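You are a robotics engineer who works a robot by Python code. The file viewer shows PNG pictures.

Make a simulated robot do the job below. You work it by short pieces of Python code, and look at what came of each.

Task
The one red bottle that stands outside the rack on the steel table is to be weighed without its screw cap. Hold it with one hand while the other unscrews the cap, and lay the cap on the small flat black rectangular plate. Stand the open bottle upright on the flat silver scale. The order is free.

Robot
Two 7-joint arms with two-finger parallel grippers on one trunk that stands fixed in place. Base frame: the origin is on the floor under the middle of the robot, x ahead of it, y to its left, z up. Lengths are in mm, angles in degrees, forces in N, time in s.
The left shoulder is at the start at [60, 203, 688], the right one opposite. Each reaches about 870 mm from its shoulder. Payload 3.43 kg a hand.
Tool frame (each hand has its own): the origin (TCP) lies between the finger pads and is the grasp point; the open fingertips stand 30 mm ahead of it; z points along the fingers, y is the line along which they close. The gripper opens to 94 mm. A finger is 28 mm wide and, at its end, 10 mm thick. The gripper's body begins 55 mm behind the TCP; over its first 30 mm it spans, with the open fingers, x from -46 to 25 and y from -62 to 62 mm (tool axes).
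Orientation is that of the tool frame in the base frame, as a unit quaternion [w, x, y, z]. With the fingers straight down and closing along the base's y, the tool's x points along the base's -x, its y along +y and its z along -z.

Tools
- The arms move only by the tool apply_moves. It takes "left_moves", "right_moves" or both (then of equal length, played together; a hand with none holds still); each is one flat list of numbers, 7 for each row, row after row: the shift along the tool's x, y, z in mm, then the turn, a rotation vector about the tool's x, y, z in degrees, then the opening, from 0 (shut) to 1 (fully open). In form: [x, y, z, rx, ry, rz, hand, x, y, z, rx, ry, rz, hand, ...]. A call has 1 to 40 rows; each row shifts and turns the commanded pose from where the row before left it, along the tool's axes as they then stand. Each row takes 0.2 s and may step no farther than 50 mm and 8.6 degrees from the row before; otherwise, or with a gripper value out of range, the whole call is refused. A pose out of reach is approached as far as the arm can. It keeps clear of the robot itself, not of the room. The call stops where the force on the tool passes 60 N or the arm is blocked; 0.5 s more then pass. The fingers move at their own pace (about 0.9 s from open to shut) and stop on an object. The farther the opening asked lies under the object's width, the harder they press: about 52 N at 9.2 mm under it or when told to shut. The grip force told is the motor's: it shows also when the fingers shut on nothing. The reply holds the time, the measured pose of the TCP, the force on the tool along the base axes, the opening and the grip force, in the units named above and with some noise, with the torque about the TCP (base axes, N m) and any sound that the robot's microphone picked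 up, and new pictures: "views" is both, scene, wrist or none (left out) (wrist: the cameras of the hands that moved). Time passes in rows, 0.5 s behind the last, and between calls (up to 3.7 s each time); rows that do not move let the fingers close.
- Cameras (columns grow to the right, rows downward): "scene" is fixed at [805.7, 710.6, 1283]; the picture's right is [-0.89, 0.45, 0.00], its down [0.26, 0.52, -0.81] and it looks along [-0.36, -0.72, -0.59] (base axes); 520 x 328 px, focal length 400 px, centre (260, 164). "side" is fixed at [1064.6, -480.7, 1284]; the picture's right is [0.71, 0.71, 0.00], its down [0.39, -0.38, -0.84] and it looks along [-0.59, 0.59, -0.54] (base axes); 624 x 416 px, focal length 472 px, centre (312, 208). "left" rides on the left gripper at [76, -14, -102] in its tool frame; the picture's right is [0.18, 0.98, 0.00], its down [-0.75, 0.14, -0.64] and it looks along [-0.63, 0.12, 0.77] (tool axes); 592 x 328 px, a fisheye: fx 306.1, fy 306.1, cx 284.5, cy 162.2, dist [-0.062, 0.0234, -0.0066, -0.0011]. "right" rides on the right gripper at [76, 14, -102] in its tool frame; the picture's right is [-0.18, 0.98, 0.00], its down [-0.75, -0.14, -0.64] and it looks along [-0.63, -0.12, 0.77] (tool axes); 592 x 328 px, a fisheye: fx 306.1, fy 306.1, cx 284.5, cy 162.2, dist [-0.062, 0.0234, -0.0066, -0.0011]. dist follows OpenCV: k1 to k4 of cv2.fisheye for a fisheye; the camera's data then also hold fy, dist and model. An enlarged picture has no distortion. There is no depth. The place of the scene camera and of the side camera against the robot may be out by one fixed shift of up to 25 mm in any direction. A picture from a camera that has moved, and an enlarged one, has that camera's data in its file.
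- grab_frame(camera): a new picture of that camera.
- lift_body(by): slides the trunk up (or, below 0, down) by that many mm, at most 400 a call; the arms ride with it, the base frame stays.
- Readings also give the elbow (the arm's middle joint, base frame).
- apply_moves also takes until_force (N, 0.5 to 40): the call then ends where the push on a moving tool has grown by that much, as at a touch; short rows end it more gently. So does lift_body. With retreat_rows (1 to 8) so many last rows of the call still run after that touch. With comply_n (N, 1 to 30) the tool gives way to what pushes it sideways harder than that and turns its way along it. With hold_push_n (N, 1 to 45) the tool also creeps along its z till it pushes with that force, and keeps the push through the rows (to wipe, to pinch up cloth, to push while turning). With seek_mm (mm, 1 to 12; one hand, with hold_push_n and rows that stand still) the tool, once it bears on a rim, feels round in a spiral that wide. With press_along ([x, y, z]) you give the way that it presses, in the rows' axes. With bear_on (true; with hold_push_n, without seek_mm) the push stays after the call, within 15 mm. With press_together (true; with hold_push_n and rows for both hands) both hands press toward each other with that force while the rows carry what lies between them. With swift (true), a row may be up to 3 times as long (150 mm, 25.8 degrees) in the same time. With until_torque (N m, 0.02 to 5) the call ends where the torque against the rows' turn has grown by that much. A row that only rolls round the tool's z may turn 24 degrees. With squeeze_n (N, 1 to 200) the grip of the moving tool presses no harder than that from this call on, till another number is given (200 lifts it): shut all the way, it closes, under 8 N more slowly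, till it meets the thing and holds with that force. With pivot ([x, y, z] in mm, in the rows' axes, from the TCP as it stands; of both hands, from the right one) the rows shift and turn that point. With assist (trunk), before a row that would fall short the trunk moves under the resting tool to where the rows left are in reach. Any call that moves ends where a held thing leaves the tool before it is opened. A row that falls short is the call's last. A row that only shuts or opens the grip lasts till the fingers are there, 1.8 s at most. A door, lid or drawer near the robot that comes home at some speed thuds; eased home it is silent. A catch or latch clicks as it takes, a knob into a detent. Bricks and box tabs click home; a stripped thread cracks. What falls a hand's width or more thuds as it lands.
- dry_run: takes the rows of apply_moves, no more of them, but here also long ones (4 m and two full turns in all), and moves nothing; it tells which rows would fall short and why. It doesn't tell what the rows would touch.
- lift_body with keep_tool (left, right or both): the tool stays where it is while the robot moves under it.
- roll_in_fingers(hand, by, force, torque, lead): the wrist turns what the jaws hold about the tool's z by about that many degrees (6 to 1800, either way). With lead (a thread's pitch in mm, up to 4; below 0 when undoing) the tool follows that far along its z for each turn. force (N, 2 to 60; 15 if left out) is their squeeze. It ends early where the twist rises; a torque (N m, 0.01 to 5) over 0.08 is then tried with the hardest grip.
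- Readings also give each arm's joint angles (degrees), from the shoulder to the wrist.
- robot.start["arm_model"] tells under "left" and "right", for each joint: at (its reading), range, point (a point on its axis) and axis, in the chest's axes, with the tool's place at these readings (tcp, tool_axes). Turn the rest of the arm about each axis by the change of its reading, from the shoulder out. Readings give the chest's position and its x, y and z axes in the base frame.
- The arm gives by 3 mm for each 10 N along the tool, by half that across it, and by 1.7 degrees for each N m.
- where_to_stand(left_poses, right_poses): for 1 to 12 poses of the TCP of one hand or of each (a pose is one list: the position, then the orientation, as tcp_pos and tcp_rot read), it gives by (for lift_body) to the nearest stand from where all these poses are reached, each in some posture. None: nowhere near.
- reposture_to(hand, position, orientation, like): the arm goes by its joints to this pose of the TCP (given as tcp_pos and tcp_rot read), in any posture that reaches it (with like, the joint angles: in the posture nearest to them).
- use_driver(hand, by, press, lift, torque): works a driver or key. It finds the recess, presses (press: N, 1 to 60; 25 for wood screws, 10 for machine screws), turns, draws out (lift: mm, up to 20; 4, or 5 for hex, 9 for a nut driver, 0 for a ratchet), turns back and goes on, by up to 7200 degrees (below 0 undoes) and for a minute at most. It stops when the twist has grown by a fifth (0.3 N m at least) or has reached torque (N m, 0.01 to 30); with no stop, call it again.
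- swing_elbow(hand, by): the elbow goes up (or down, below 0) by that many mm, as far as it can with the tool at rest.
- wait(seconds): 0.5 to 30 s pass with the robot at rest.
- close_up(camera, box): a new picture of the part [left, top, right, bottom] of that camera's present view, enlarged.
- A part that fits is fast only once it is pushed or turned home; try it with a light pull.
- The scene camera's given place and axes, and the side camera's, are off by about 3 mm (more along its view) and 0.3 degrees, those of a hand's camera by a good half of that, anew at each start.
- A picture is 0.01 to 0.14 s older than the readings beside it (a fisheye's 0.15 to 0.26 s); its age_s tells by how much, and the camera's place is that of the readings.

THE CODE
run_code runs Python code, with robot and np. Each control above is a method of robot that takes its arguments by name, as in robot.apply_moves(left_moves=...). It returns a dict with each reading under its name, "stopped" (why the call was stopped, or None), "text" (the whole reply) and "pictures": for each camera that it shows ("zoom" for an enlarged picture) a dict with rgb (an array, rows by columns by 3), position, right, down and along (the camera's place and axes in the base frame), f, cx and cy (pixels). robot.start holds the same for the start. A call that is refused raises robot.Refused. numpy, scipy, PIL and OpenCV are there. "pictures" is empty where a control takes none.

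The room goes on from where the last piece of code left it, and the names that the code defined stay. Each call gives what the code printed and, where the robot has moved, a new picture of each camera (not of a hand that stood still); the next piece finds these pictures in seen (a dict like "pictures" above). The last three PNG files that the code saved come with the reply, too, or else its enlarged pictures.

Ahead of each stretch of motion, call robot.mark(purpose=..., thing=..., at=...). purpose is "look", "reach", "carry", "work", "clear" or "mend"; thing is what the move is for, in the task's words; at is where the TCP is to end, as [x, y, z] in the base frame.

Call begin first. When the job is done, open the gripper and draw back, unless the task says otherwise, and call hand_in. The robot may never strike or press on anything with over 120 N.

Request:
begin()

```text
The code runs in /workdir/runs/start0.
t: 0.0
left_tcp_pos: [309.6, 223.6, 962.9]
left_tcp_rot: [-0.001, 0.0, 1.0, -0.001]
left_ft_force: [-0.3, 0.2, 0.2]
left_wrist_torque: [0.03, -0.01, -0.01]
left_grip_width: 94.0
left_grip_force: 0.1
left_joint angles: [58.1, -23.8, 56.3, 83.2, -0.4, 109.2, -4.1]
left_elbow: [21.2, 203.8, 1028.6]
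right_tcp_pos: [311.9, -28.5, 991.2]
right_tcp_rot: [0.0, 0.001, 1.0, 0.001]
right_ft_force: [1.0, -0.2, -1.0]
right_wrist_torque: [0.0, -0.04, -0.02]
right_grip_width: 94.0
right_grip_force: 0.1
right_joint angles: [-88.3, 17.8, -50.2, 66.4, -2.3, 114.6, 37.2]
right_elbow: [93.4, -193.9, 1032.5]
trunk travel left (down, up): [-243.0, 7.0]
chest position: [0.8, -0.5, 687.4]
chest axes: [[1.0, 0.0, -0.0012], [0.0, 1.0, -0.0004], [0.0012, 0.0004, 1.0]]
at 0 s; pictures: scene, right, left, side
```

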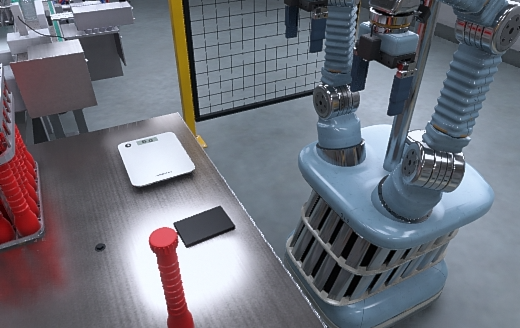

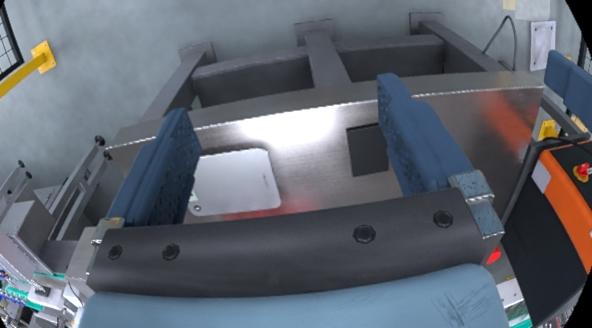

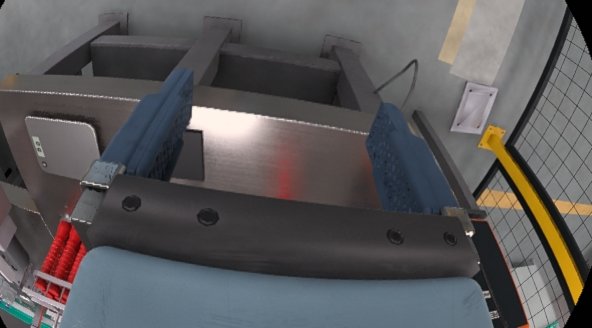

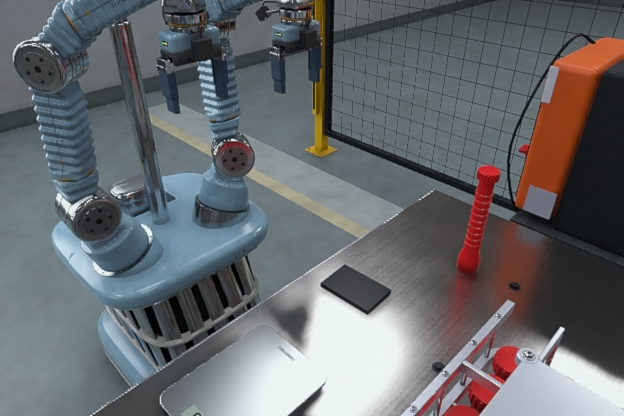

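```python
import numpy as np, json
from PIL import Image
S=robot.start
print(S.keys())
for k,p in S['pictures'].items():
    print(k,{a:(b if a!='rgb' else b.shape) for a,b in p.items()})
print(S['arm_model'])
z1=robot.close_up(camera='side',box=[420,150,540,290])
z2=robot.close_up(camera='scene',box=[110,190,250,328])
for z in (z1,z2):
    print({a:(b if a!='rgb' else b.shape) for a,b in z['pictures']['zoom'].items()})
```

```text
dict_keys(['stopped', 'text', 't', 'left_tcp_pos', 'left_tcp_rot', 'left_ft_force', 'left_wrist_torque', 'left_grip_width', 'left_grip_force', 'left_joint angles', 'left_elbow', 'right_tcp_pos', 'right_tcp_rot', 'right_ft_force', 'right_wrist_torque', 'right_grip_width', 'right_grip_force', 'right_joint angles', 'right_elbow', 'trunk travel left (down, up)', 'chest position', 'chest axes', 'pictures', 'arm_model'])
scene {'position': array([ 805.7,  710.6, 1283. ]), 'right': array([-0.8927,  0.4506,  0.    ]), 'down': array([ 0.2642,  0.5234, -0.8101]), 'along': array([-0.365 , -0.7232, -0.5863]), 'f': 400.0, 'cx': 260.0, 'cy': 164.0, 'age_s': 0.047, 'rgb': (328, 520, 3)}
right {'position': array([ 234. ,  -15.2, 1092.1]), 'right': array([ 1.844e-01,  9.829e-01, -4.000e-04]), 'down': array([ 0.7548, -0.1414,  0.6406]), 'along': array([ 0.6295, -0.1184, -0.7679]), 'f': 306.1, 'cx': 284.5, 'cy': 162.2, 'fy': 306.1, 'dist': array([-0.062 ,  0.0234, -0.0066, -0.0011]), 'model': 'fisheye', 'age_s': 0.202, 'rgb': (328, 592, 3)}
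left {'position': array([ 233.7,  209.6, 1065.8]), 'right': array([-0.1856,  0.9826, -0.0014]), 'down': array([0.7535, 0.1433, 0.6416]), 'along': array([ 0.6307,  0.118 , -0.7671]), 'f': 306.1, 'cx': 284.5, 'cy': 162.2, 'fy': 306.1, 'dist': array([-0.062 ,  0.0234, -0.0066, -0.0011]), 'model': 'fisheye', 'age_s': 0.239, 'rgb': (328, 592, 3)}
side {'position': array([1064.6, -480.7, 1284. ]), 'right': array([0.7057, 0.7086, 0.    ]), 'down': array([ 0.3851, -0.3835, -0.8395]), 'along': array([-0.5948,  0.5924, -0.5434]), 'f': 471.6, 'cx': 312.0, 'cy': 208.0, 'age_s': 0.023, 'rgb': (416, 624, 3)}
{'left': {'at': [58.08, -23.79, 56.3, 83.17, -0.42, 109.15, -4.06], 'range': [[-129.0, 129.0], [-84.0, 118.0], [-147.0, 147.0], [2.0, 147.0], [-164.0, 164.0], [-115.0, 115.0], [-172.0, 172.0]], 'point': [[59.4, 147.1, -150.9], [59.2, 202.6, 1.2], [37.1, 201.7, 101.8], [21.1, 202.2, 344.2], [104.6, 208.4, 412.1], [307.5, 222.8, 483.0], [307.6, 222.8, 413.0]], 'axis': [[-0.0011, 0.3425, 0.9395], [-0.8486, 0.4968, -0.1821], [0.2145, 0.0083, -0.9767], [-0.0684, 0.9976, -0.0065], [-0.9419, -0.0668, -0.3291], [-0.0708, 0.9975, 0.0003], [-0.0011, -0.0004, 1.0]], 'slides': [False, False, False, False, False, False, False], 'tcp': [307.8, 222.8, 278.0], 'tool_axes': [[-1.0, 0.0, -0.0011], [0.0, 1.0, 0.0004], [0.0011, 0.0004, -1.0]]}, 'right': {'at': [-88.25, 17.8, -50.22, 66.39, -2.31, 114.56, 37.16], 'range': [[-129.0, 129.0], [-84.0, 118.0], [-147.0, 147.0], [2.0, 147.0], [-164.0, 164.0], [-115.0, 115.0], [-172.0, 172.0]], 'point': [[59.4, -147.5, -151.0], [59.2, -203.1, 1.1], [60.0, -207.2, 103.9], [90.7, -194.2, 344.6], [152.9, -148.9, 420.1], [308.9, -30.5, 509.8], [309.0, -30.5, 439.8]], 'axis': [[0.0011, 0.3433, -0.9393], [-0.9996, 0.0286, 0.0093], [0.0081, -0.0398, 0.9992], [-0.6172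, 0.786, 0.0363], [0.7242, 0.5494, 0.4168], [-0.6043, 0.7968, -0.0003], [0.0012, 0.0005, -1.0]], 'slides': [False, False, False, False, False, False, False], 'tcp': [309.2, -30.4, 304.8], 'tool_axes': [[-1.0, -0.0003, -0.0012], [-0.0003, 1.0, 0.0005], [0.0012, 0.0005, -1.0]]}}
{'position': array([1064.6, -480.7, 1284. ]), 'right': array([0.7057, 0.7086, 0.    ]), 'down': array([ 0.3851, -0.3835, -0.8395]), 'along': array([-0.5948,  0.5924, -0.5434]), 'f': 1401.4, 'cx': -187.2, 'cy': 172.3, 'age_s': 0.023, 'rgb': (416, 624, 3)}
{'position': array([ 805.7,  710.6, 1283. ]), 'right': array([-0.8927,  0.4506,  0.    ]), 'down': array([ 0.2642,  0.5234, -0.8101]), 'along': array([-0.365 , -0.7232, -0.5863]), 'f': 950.8, 'cx': 450.1, 'cy': -61.8, 'age_s': 0.047, 'rgb': (328, 520, 3)}
at 0 s; pictures: 002_zoom.png, 003_zoom.png
```

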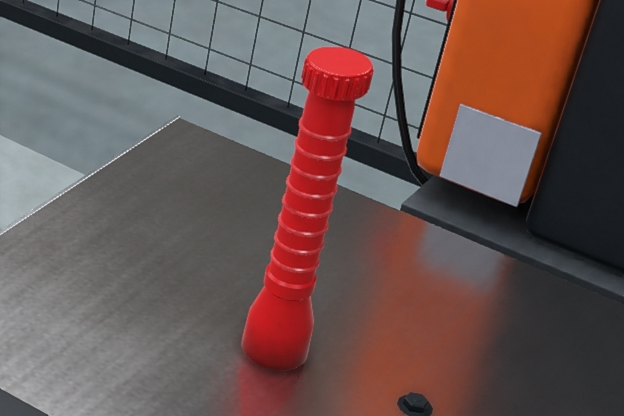

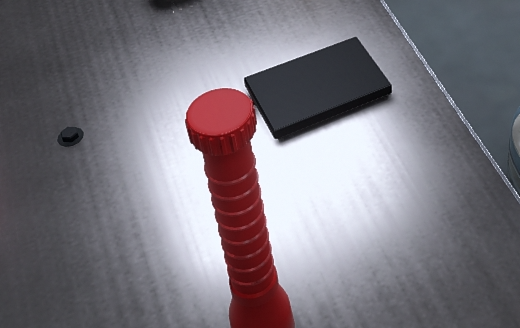

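```python
import cv2
from scipy.spatial.transform import Rotation as R
def ray(p,u,v):
    if p.get('model')=='fisheye':
        K=np.array([[p['f'],0,p['cx']],[0,p['fy'],p['cy']],[0,0,1]],float)
        xy=cv2.fisheye.undistortPoints(np.array([[[u,v]]],float),K,np.array(p['dist'],float))[0,0]
    else:
        xy=((u-p['cx'])/p['f'],(v-p['cy'])/p['f'])
    d=np.array(p['along'])+xy[0]*np.array(p['right'])+xy[1]*np.array(p['down'])
    return np.array(p['position'],float),d/np.linalg.norm(d)
def proj(p,X):
    d=np.array(X,float)-p['position']
    c=np.array([d@p['right'],d@p['down'],d@p['along']])
    if p.get('model')=='fisheye':
        r=np.hypot(c[0],c[1]); th=np.arctan2(r,c[2]); k=p['dist']
        td=th*(1+k[0]*th**2+k[1]*th**4+k[2]*th**6+k[3]*th**8)
        return np.array([p['cx']+p['f']*td*c[0]/r,p['cy']+p['fy']*td*c[1]/r])
    return np.array([p['cx']+p['f']*c[0]/c[2],p['cy']+p['f']*c[1]/c[2]])
def tri(*rs):
    A=np.zeros((3,3));b=np.zeros(3)
    for o,d in rs:
        M=np.eye(3)-np.outer(d,d);A+=M;b+=M@o
    X=np.linalg.solve(A,b)
    return X,[float(np.linalg.norm(np.cross(X-o,d))) for o,d in rs]
def onz(r,z):
    o,d=r;return o+d*(z-o[2])/d[2]
def zoom(cam,box):
    return robot.close_up(camera=cam,box=box)['pictures']['zoom']
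def save(p,name,s=2):
    im=Image.fromarray(p['rgb'] if isinstance(p,dict) else p); im=im.resize((im.width*s,im.height*s),Image.LANCZOS); im.save(name)
A1=zoom('side',[440,155,540,205]); A2=zoom('scene',[120,212,206,266]); A3=zoom('side',[420,222,520,288])
save(A1,'a1.png');save(A2,'a2.png');save(A3,'a3.png')
for p in (A1,A2,A3): print(p['f'],p['cx'],p['cy'])
```

```text
2943.0 -798.7 382.7
2418.8 846.5 -289.5
2943.0 -673.9 -85.3
at 0 s; pictures: a1.png, a2.png, a3.png
```

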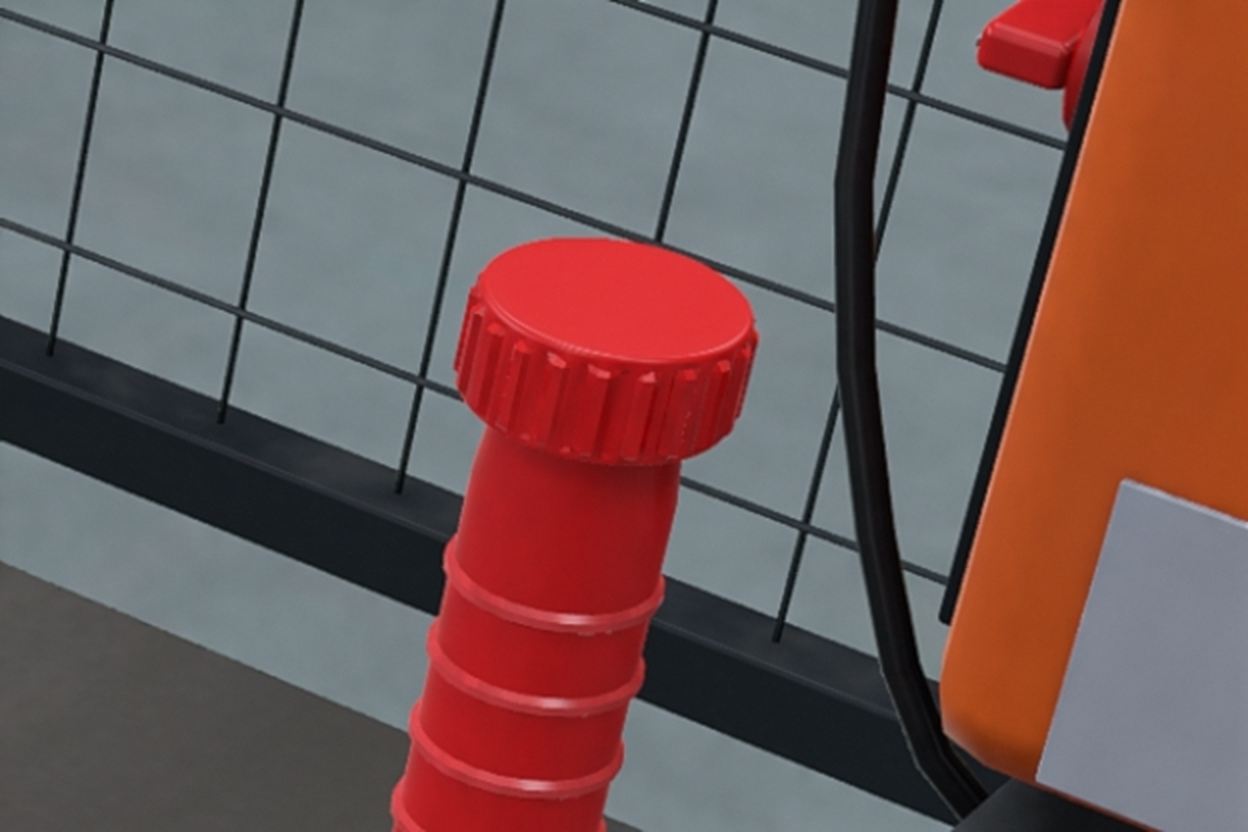

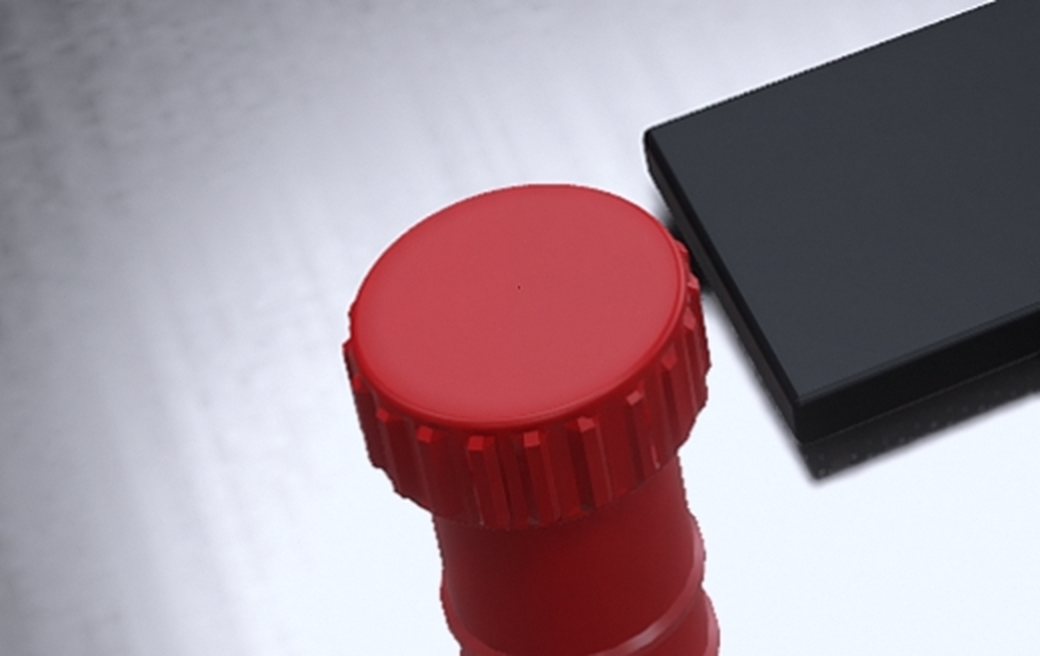

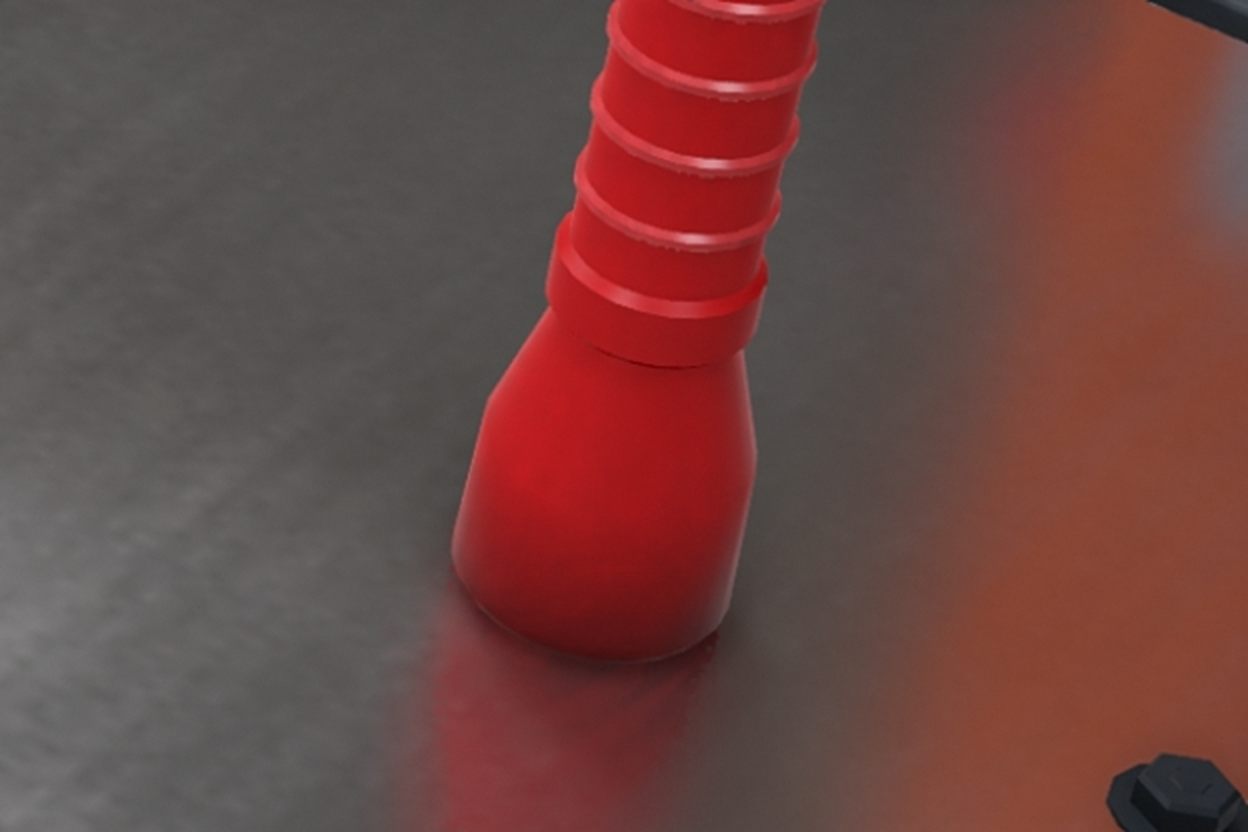

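```python
def r2(p,u,v,s=2): return ray(p,(u+0.5)/s-0.5,(v+0.5)/s-0.5)
print(tri(r2(A1,616,300),r2(A2,519,303)), tri(r2(A1,616,300),r2(A2,519,287)))
B1=zoom('side',[306,255,406,321]); B2=zoom('scene',[160,198,250,254]); 
save(B1,'a1.png');save(B2,'a2.png')
```

```text
(array([749.93225927, 294.51589031, 868.35142287]), [0.825912425148937, 0.825912425148988]) (array([749.90207748, 293.17195839, 869.20101116]), [1.3985614624733316, 1.3985614624731613])
at 0 s; pictures: a1.png, a2.png
```

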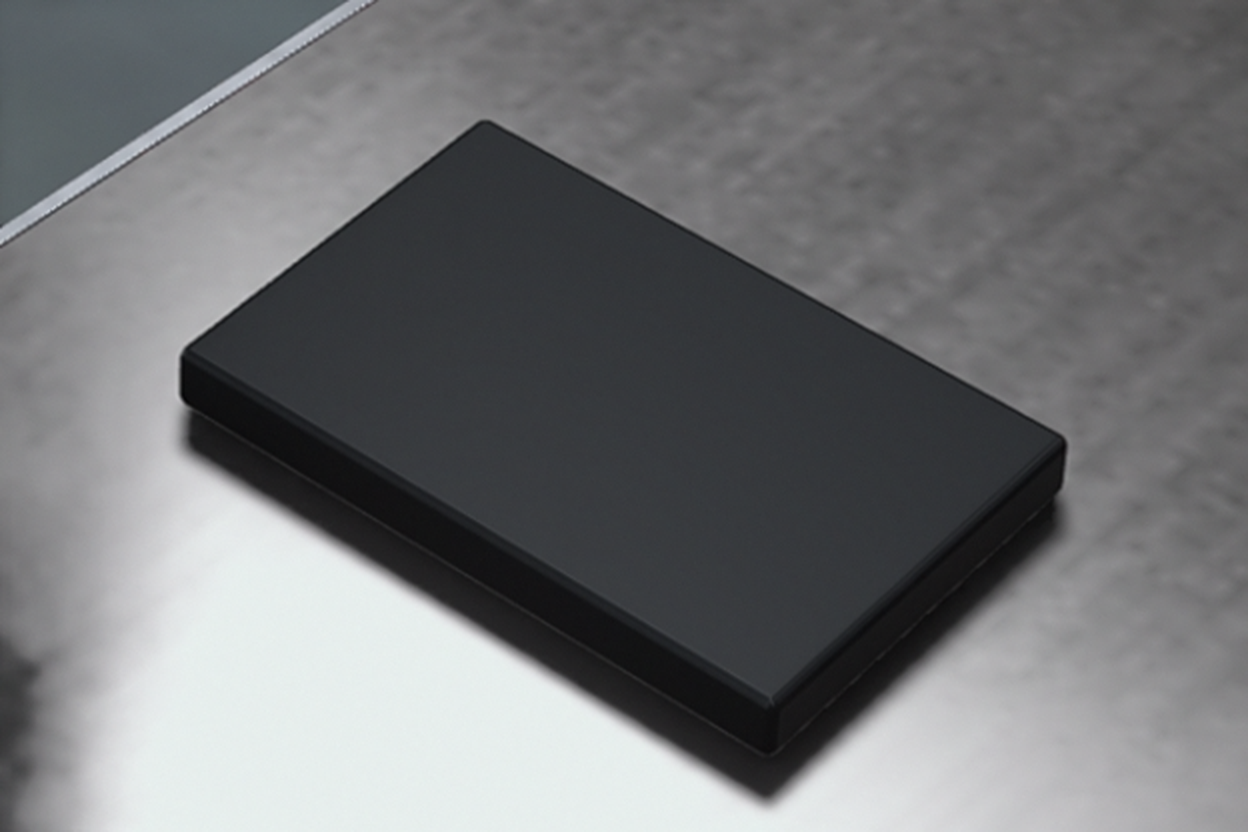

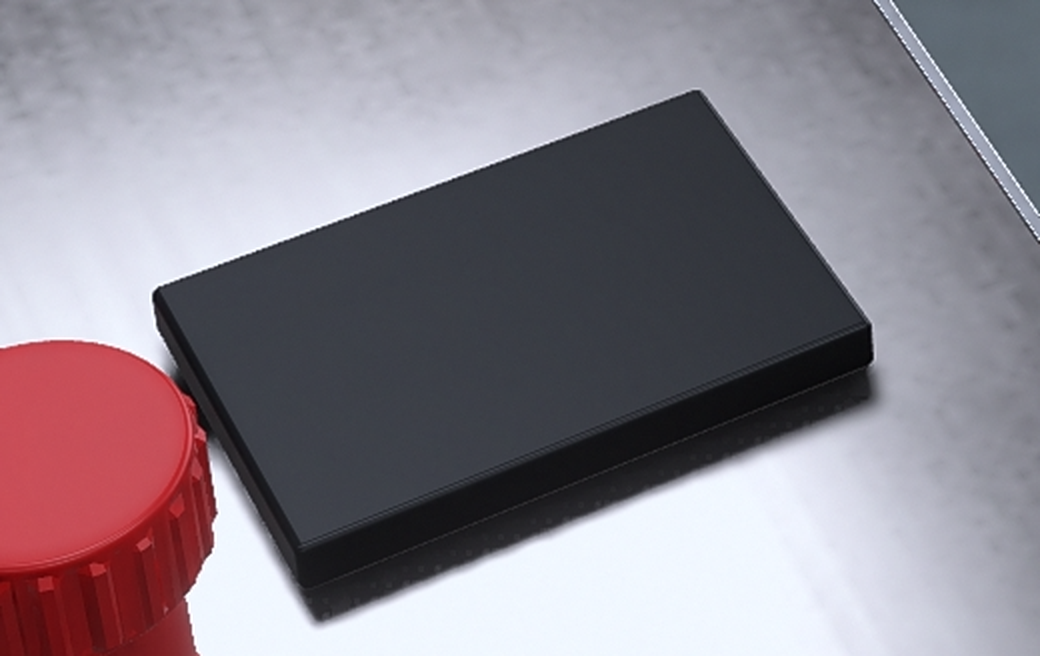

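```python
C1=zoom('side',[150,300,330,416]); C2=zoom('scene',[105,122,210,194]); 
save(C1,'a1.png');save(C2,'a2.png')
```

```text
at 0 s; pictures: a1.png, a2.png
```

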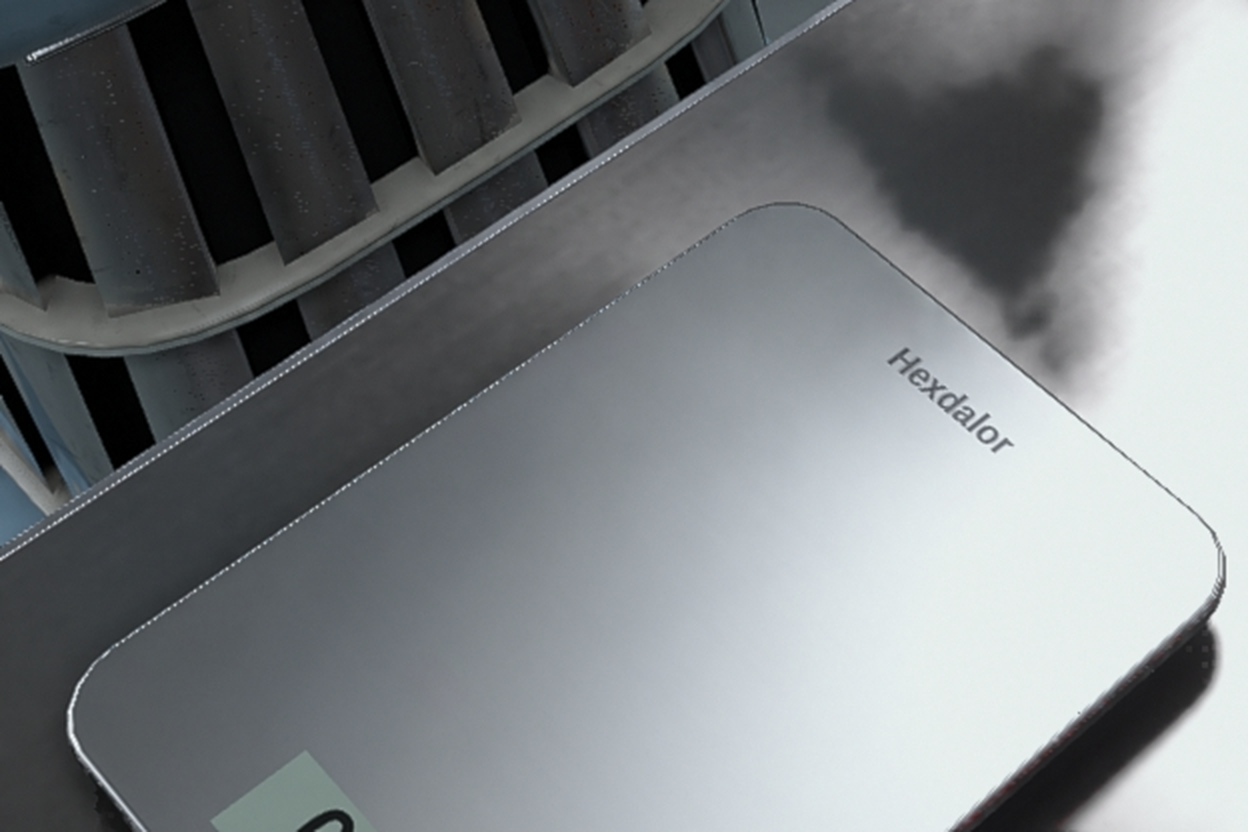

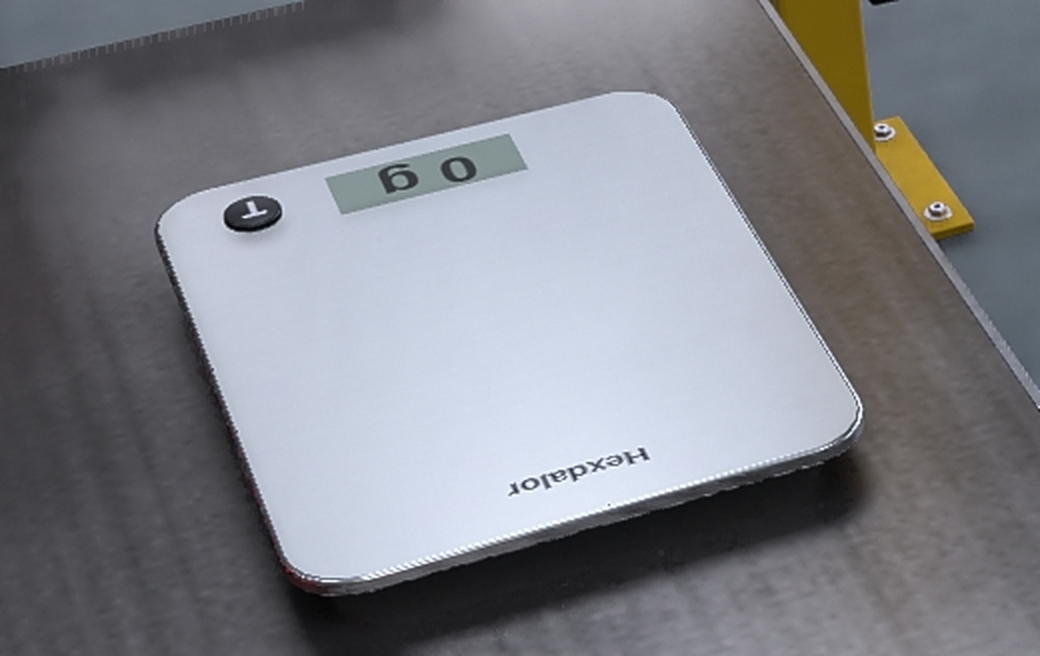

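```python
# plate corners: side (484,120) = (-x,+y) ; (181,352) = (-x,-y); (772,703) = (+x,-y); (1067,438) = (+x,+y)
pl=[]
for a,b in [((484,118),(872,322)),((180,352),(699,88)),((772,706),(153,289)),((1068,438),(300,546))]:
    X,e=tri(r2(B1,*a),r2(B2,*b));pl.append(X);print(X.round(1),np.round(e,1))
print('plate',np.mean(pl,0))
for n,a,b in [('H',(897,357),(647,455)),('r',(1006,451),(511,490)),('disp',(306,750),(528,169)),('disp2',(211,820),(510,134))]:
    X,e=tri(r2(C1,*a),r2(C2,*b));print(n,X.round(1),np.round(e,1))
D1=zoom('right',[170,110,400,230]); D2=zoom('left',[10,90,220,210]); 
save(D1,'a1.png');save(D2,'a2.png')
D3=zoom('side',[140,0,340,130]);save(D3,'a3.png')
```

```text
[566.2 111.  646. ] [2. 2.]
[570.5  33.  645.9] [2.1 2.1]
[687.8  39.2 646.1] [1.9 1.9]
[683.7 116.9 646.5] [2.1 2.1]
plate [627.03448698  75.02046876 646.14011475]
H [ 638.8 -137.6  652.7] [2.7 2.7]
r [ 678.2 -138.3  653.2] [2.9 2.9]
disp [ 629.4 -300.2  654. ] [3.2 3.2]
disp2 [ 629.1 -323.8  653.8] [3.3 3.3]
at 0 s; pictures: a1.png, a2.png, a3.png
```

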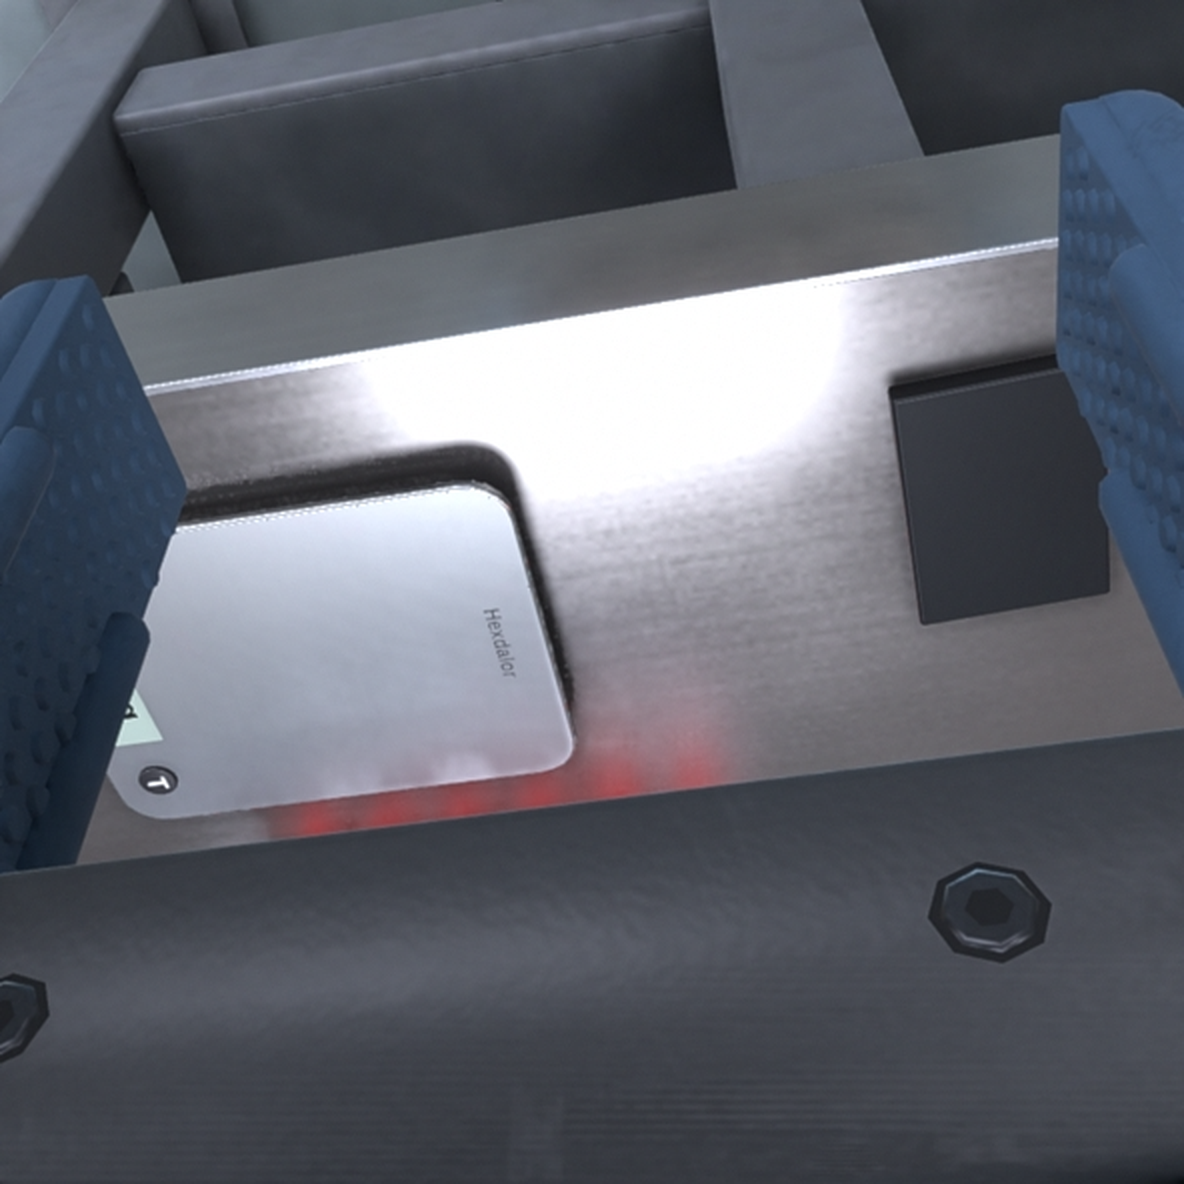

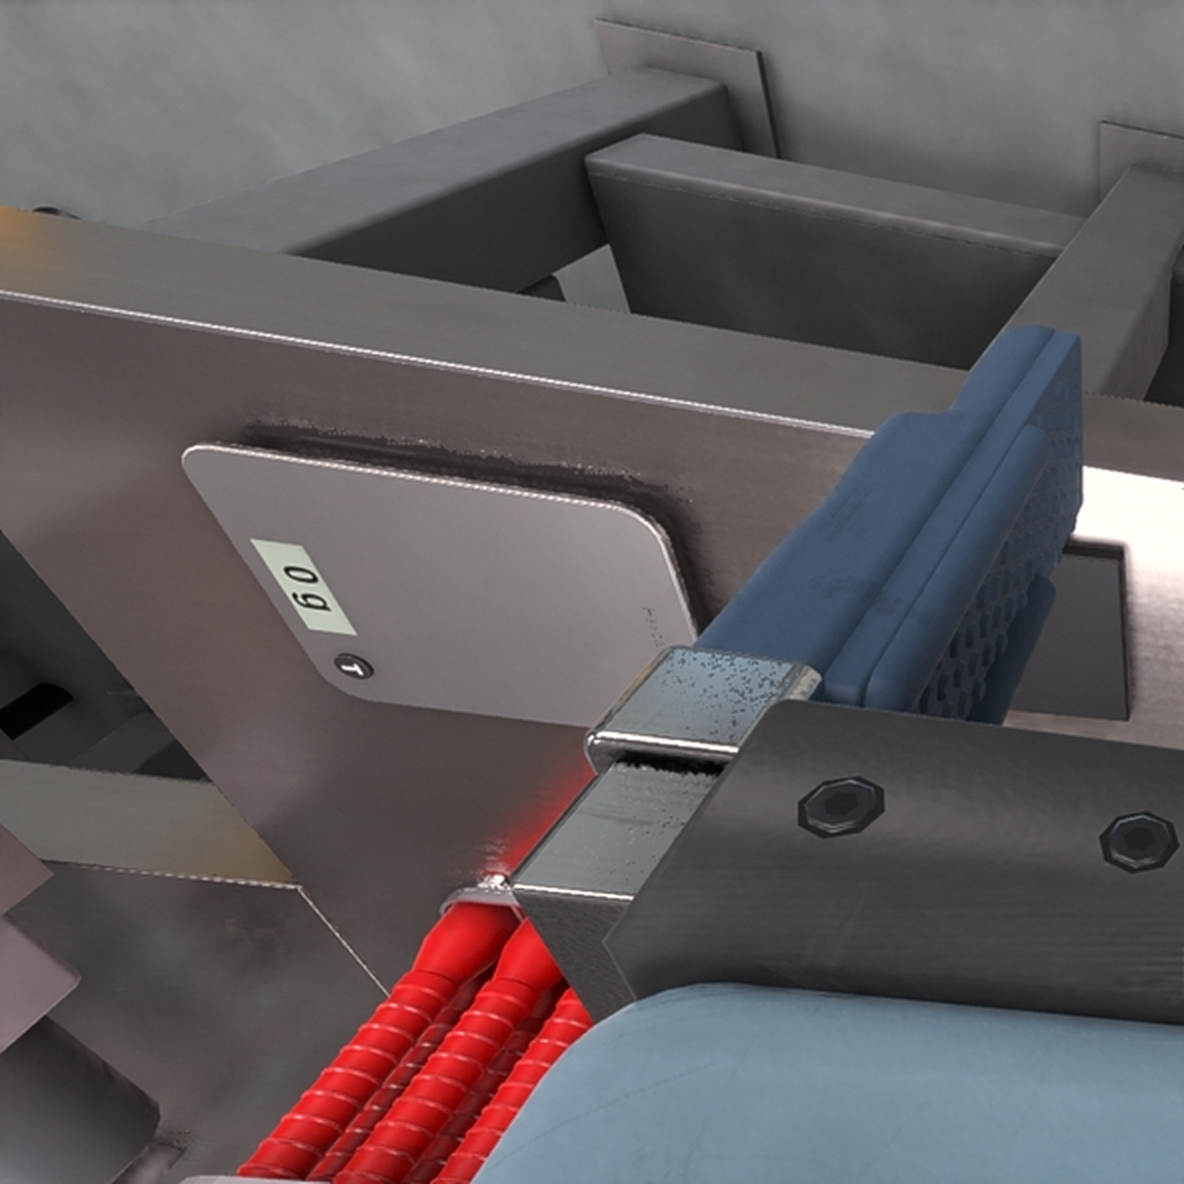

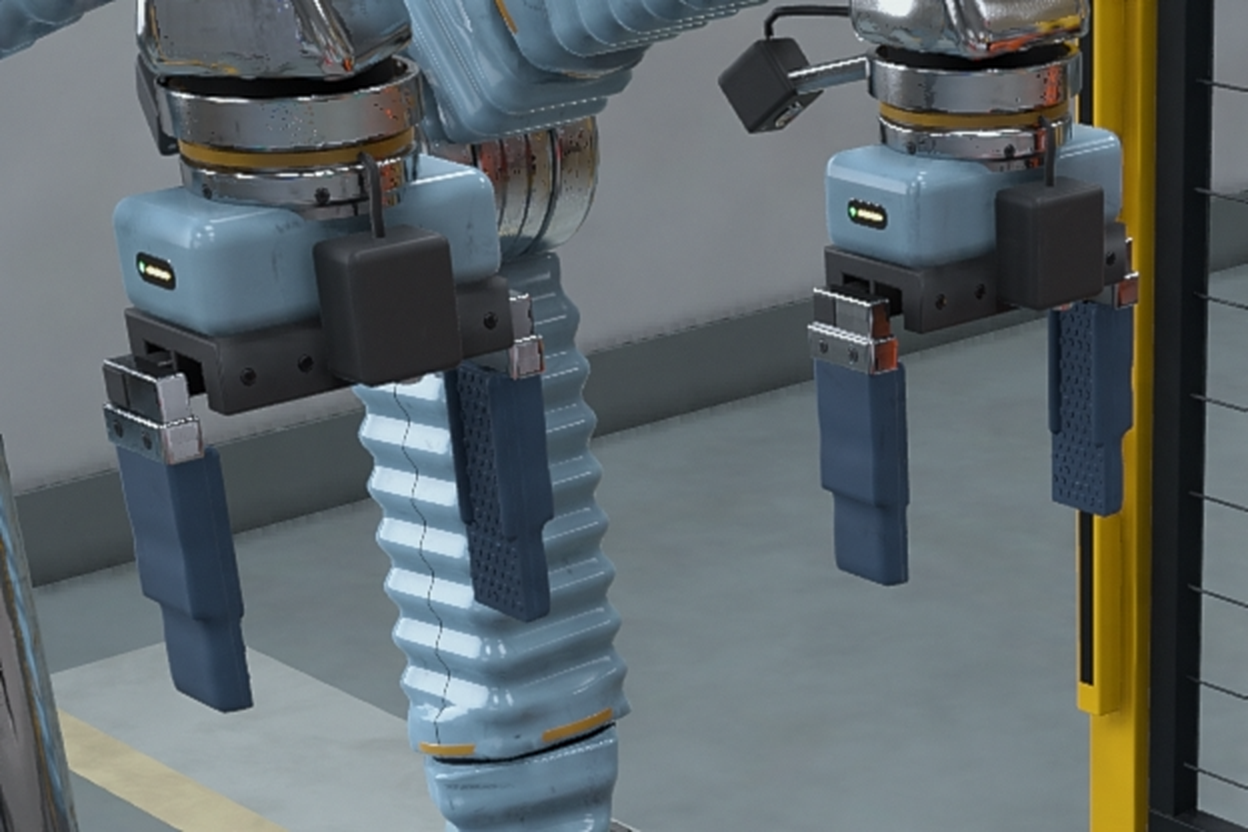

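```python
for n,a,b in [('T',(158,780),(353,667)),('H',(491,614),(650,614)),('pl++',(1109,591),(1127,719)),('disp++',(162,741),(356,635))]:
    X,e=tri(r2(D1,*a),r2(D2,*b));print(n,X.round(1),np.round(e,1))
print('T',onz(r2(C2,252,211),656),'disp++',onz(r2(C2,341,214),654))
for z in (625,635,645,655):
    print(z,'H',onz(r2(D1,491,614),z+7).round(1),onz(r2(D2,650,614),z+7).round(1),'pl++',onz(r2(D1,1109,591),z).round(1),onz(r2(D2,1127,719),z).round(1),'pl+-',onz(r2(D1,922,624),z).round(1),'pl--',onz(r2(D1,892,401),z).round(1),'disp',onz(r2(D2,301,546),z+7).round(1),onz(r2(D2,250,539),z+7).round(1))
# finger tips in side view
for h in ('right','left'):
    P=np.array(S[h+'_tcp_pos'])
    for sy in (-1,1):
        for sx in (-1,1):
            for t in (47,57):
                print(h,sx,sy*t,((proj(D3,P+[sx*14,sy*t,-30])+0.5)*2).round(0),end='; ')
        print()
D4=zoom('scene',[270,0,440,125]);save(D4,'a1.png')
for h in ('right','left'):
    P=np.array(S[h+'_tcp_pos'])
    for sy in (-1,1):
        for sx in (-1,1):
            for t in (47,57):
                print(h,sx,sy*t,((proj(D4,P+[sx*14,sy*t,-30])+0.5)*2).round(0),end='; ')
        print()
D5=zoom('right',[450,220,540,290]);save(D5,'a2.png')
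D6=zoom('scene',[0,40,200,280]);save(D6,'a3.png')
```

```text
T [ 707.7 -310.5  635.6] [0.8 0.8]
H [ 636.4 -133.5  633.2] [0.4 0.4]
pl++ [672.9 125.3 630. ] [1.5 1.5]
disp++ [ 683.3 -299.4  634.3] [1.3 1.3]
T [ 710.75756587 -315.12309975  656.        ] disp++ [ 685.83065309 -304.03707241  654.        ]
625 H [ 638.  -133.8  632. ] [ 637.  -134.2  632. ] pl++ [679.8 127.2 625. ] [675.7 124.4 625. ] pl+- [684.5  47.8 625. ] pl-- [564.5  41.2 625. ] disp [ 623.1 -300.9  632. ] [ 623.2 -324.9  632. ]
635 H [ 629.2 -131.2  642. ] [ 627.7 -126.3  642. ] pl++ [670.3 124.2 635. ] [665.7 126.3 635. ] pl+- [674.8  46.5 635. ] pl-- [557.5  40.  635. ] disp [ 614.1 -289.2  642. ] [ 614.2 -312.5  642. ]
645 H [ 620.4 -128.6  652. ] [ 618.4 -118.4  652. ] pl++ [660.7 121.1 645. ] [655.7 128.3 645. ] pl+- [665.2  45.1 645. ] pl-- [550.4  38.8 645. ] disp [ 605.1 -277.4  652. ] [ 605.2 -300.2  652. ]
655 H [ 611.6 -126.1  662. ] [ 609.1 -110.5  662. ] pl++ [651.2 118.1 655. ] [645.7 130.2 655. ] pl+- [655.5  43.8 655. ] pl-- [543.3  37.6 655. ] disp [ 596.1 -265.6  662. ] [ 596.3 -287.9  662. ]
right -1 -47 [217. 692.]; right -1 -57 [187. 701.]; right 1 -47 [268. 718.]; right 1 -57 [238. 727.]; 
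right -1 47 [480. 614.]; right -1 57 [506. 607.]; right 1 47 [533. 637.]; right 1 57 [559. 629.]; 
left -1 -47 [856. 580.]; left -1 -57 [835. 587.]; left 1 -47 [909. 599.]; left 1 -57 [888. 606.]; 
left -1 47 [1046.  520.]; left -1 57 [1066.  514.]; left 1 47 [1100.  537.]; left 1 57 [1119.  531.]; 
right -1 -47 [243. 227.]; right -1 -57 [231. 220.]; right 1 -47 [189. 237.]; right 1 -57 [178. 230.]; 
right -1 47 [362. 296.]; right -1 57 [376. 304.]; right 1 47 [305. 307.]; right 1 57 [319. 315.]; 
left -1 -47 [602. 509.]; left -1 -57 [585. 498.]; left 1 -47 [541. 524.]; left 1 -57 [524. 513.]; 
left -1 47 [783. 621.]; left -1 57 [804. 634.]; left 1 47 [719. 639.]; left 1 57 [740. 653.];
at 0 s; pictures: a1.png, a2.png, a3.png
```

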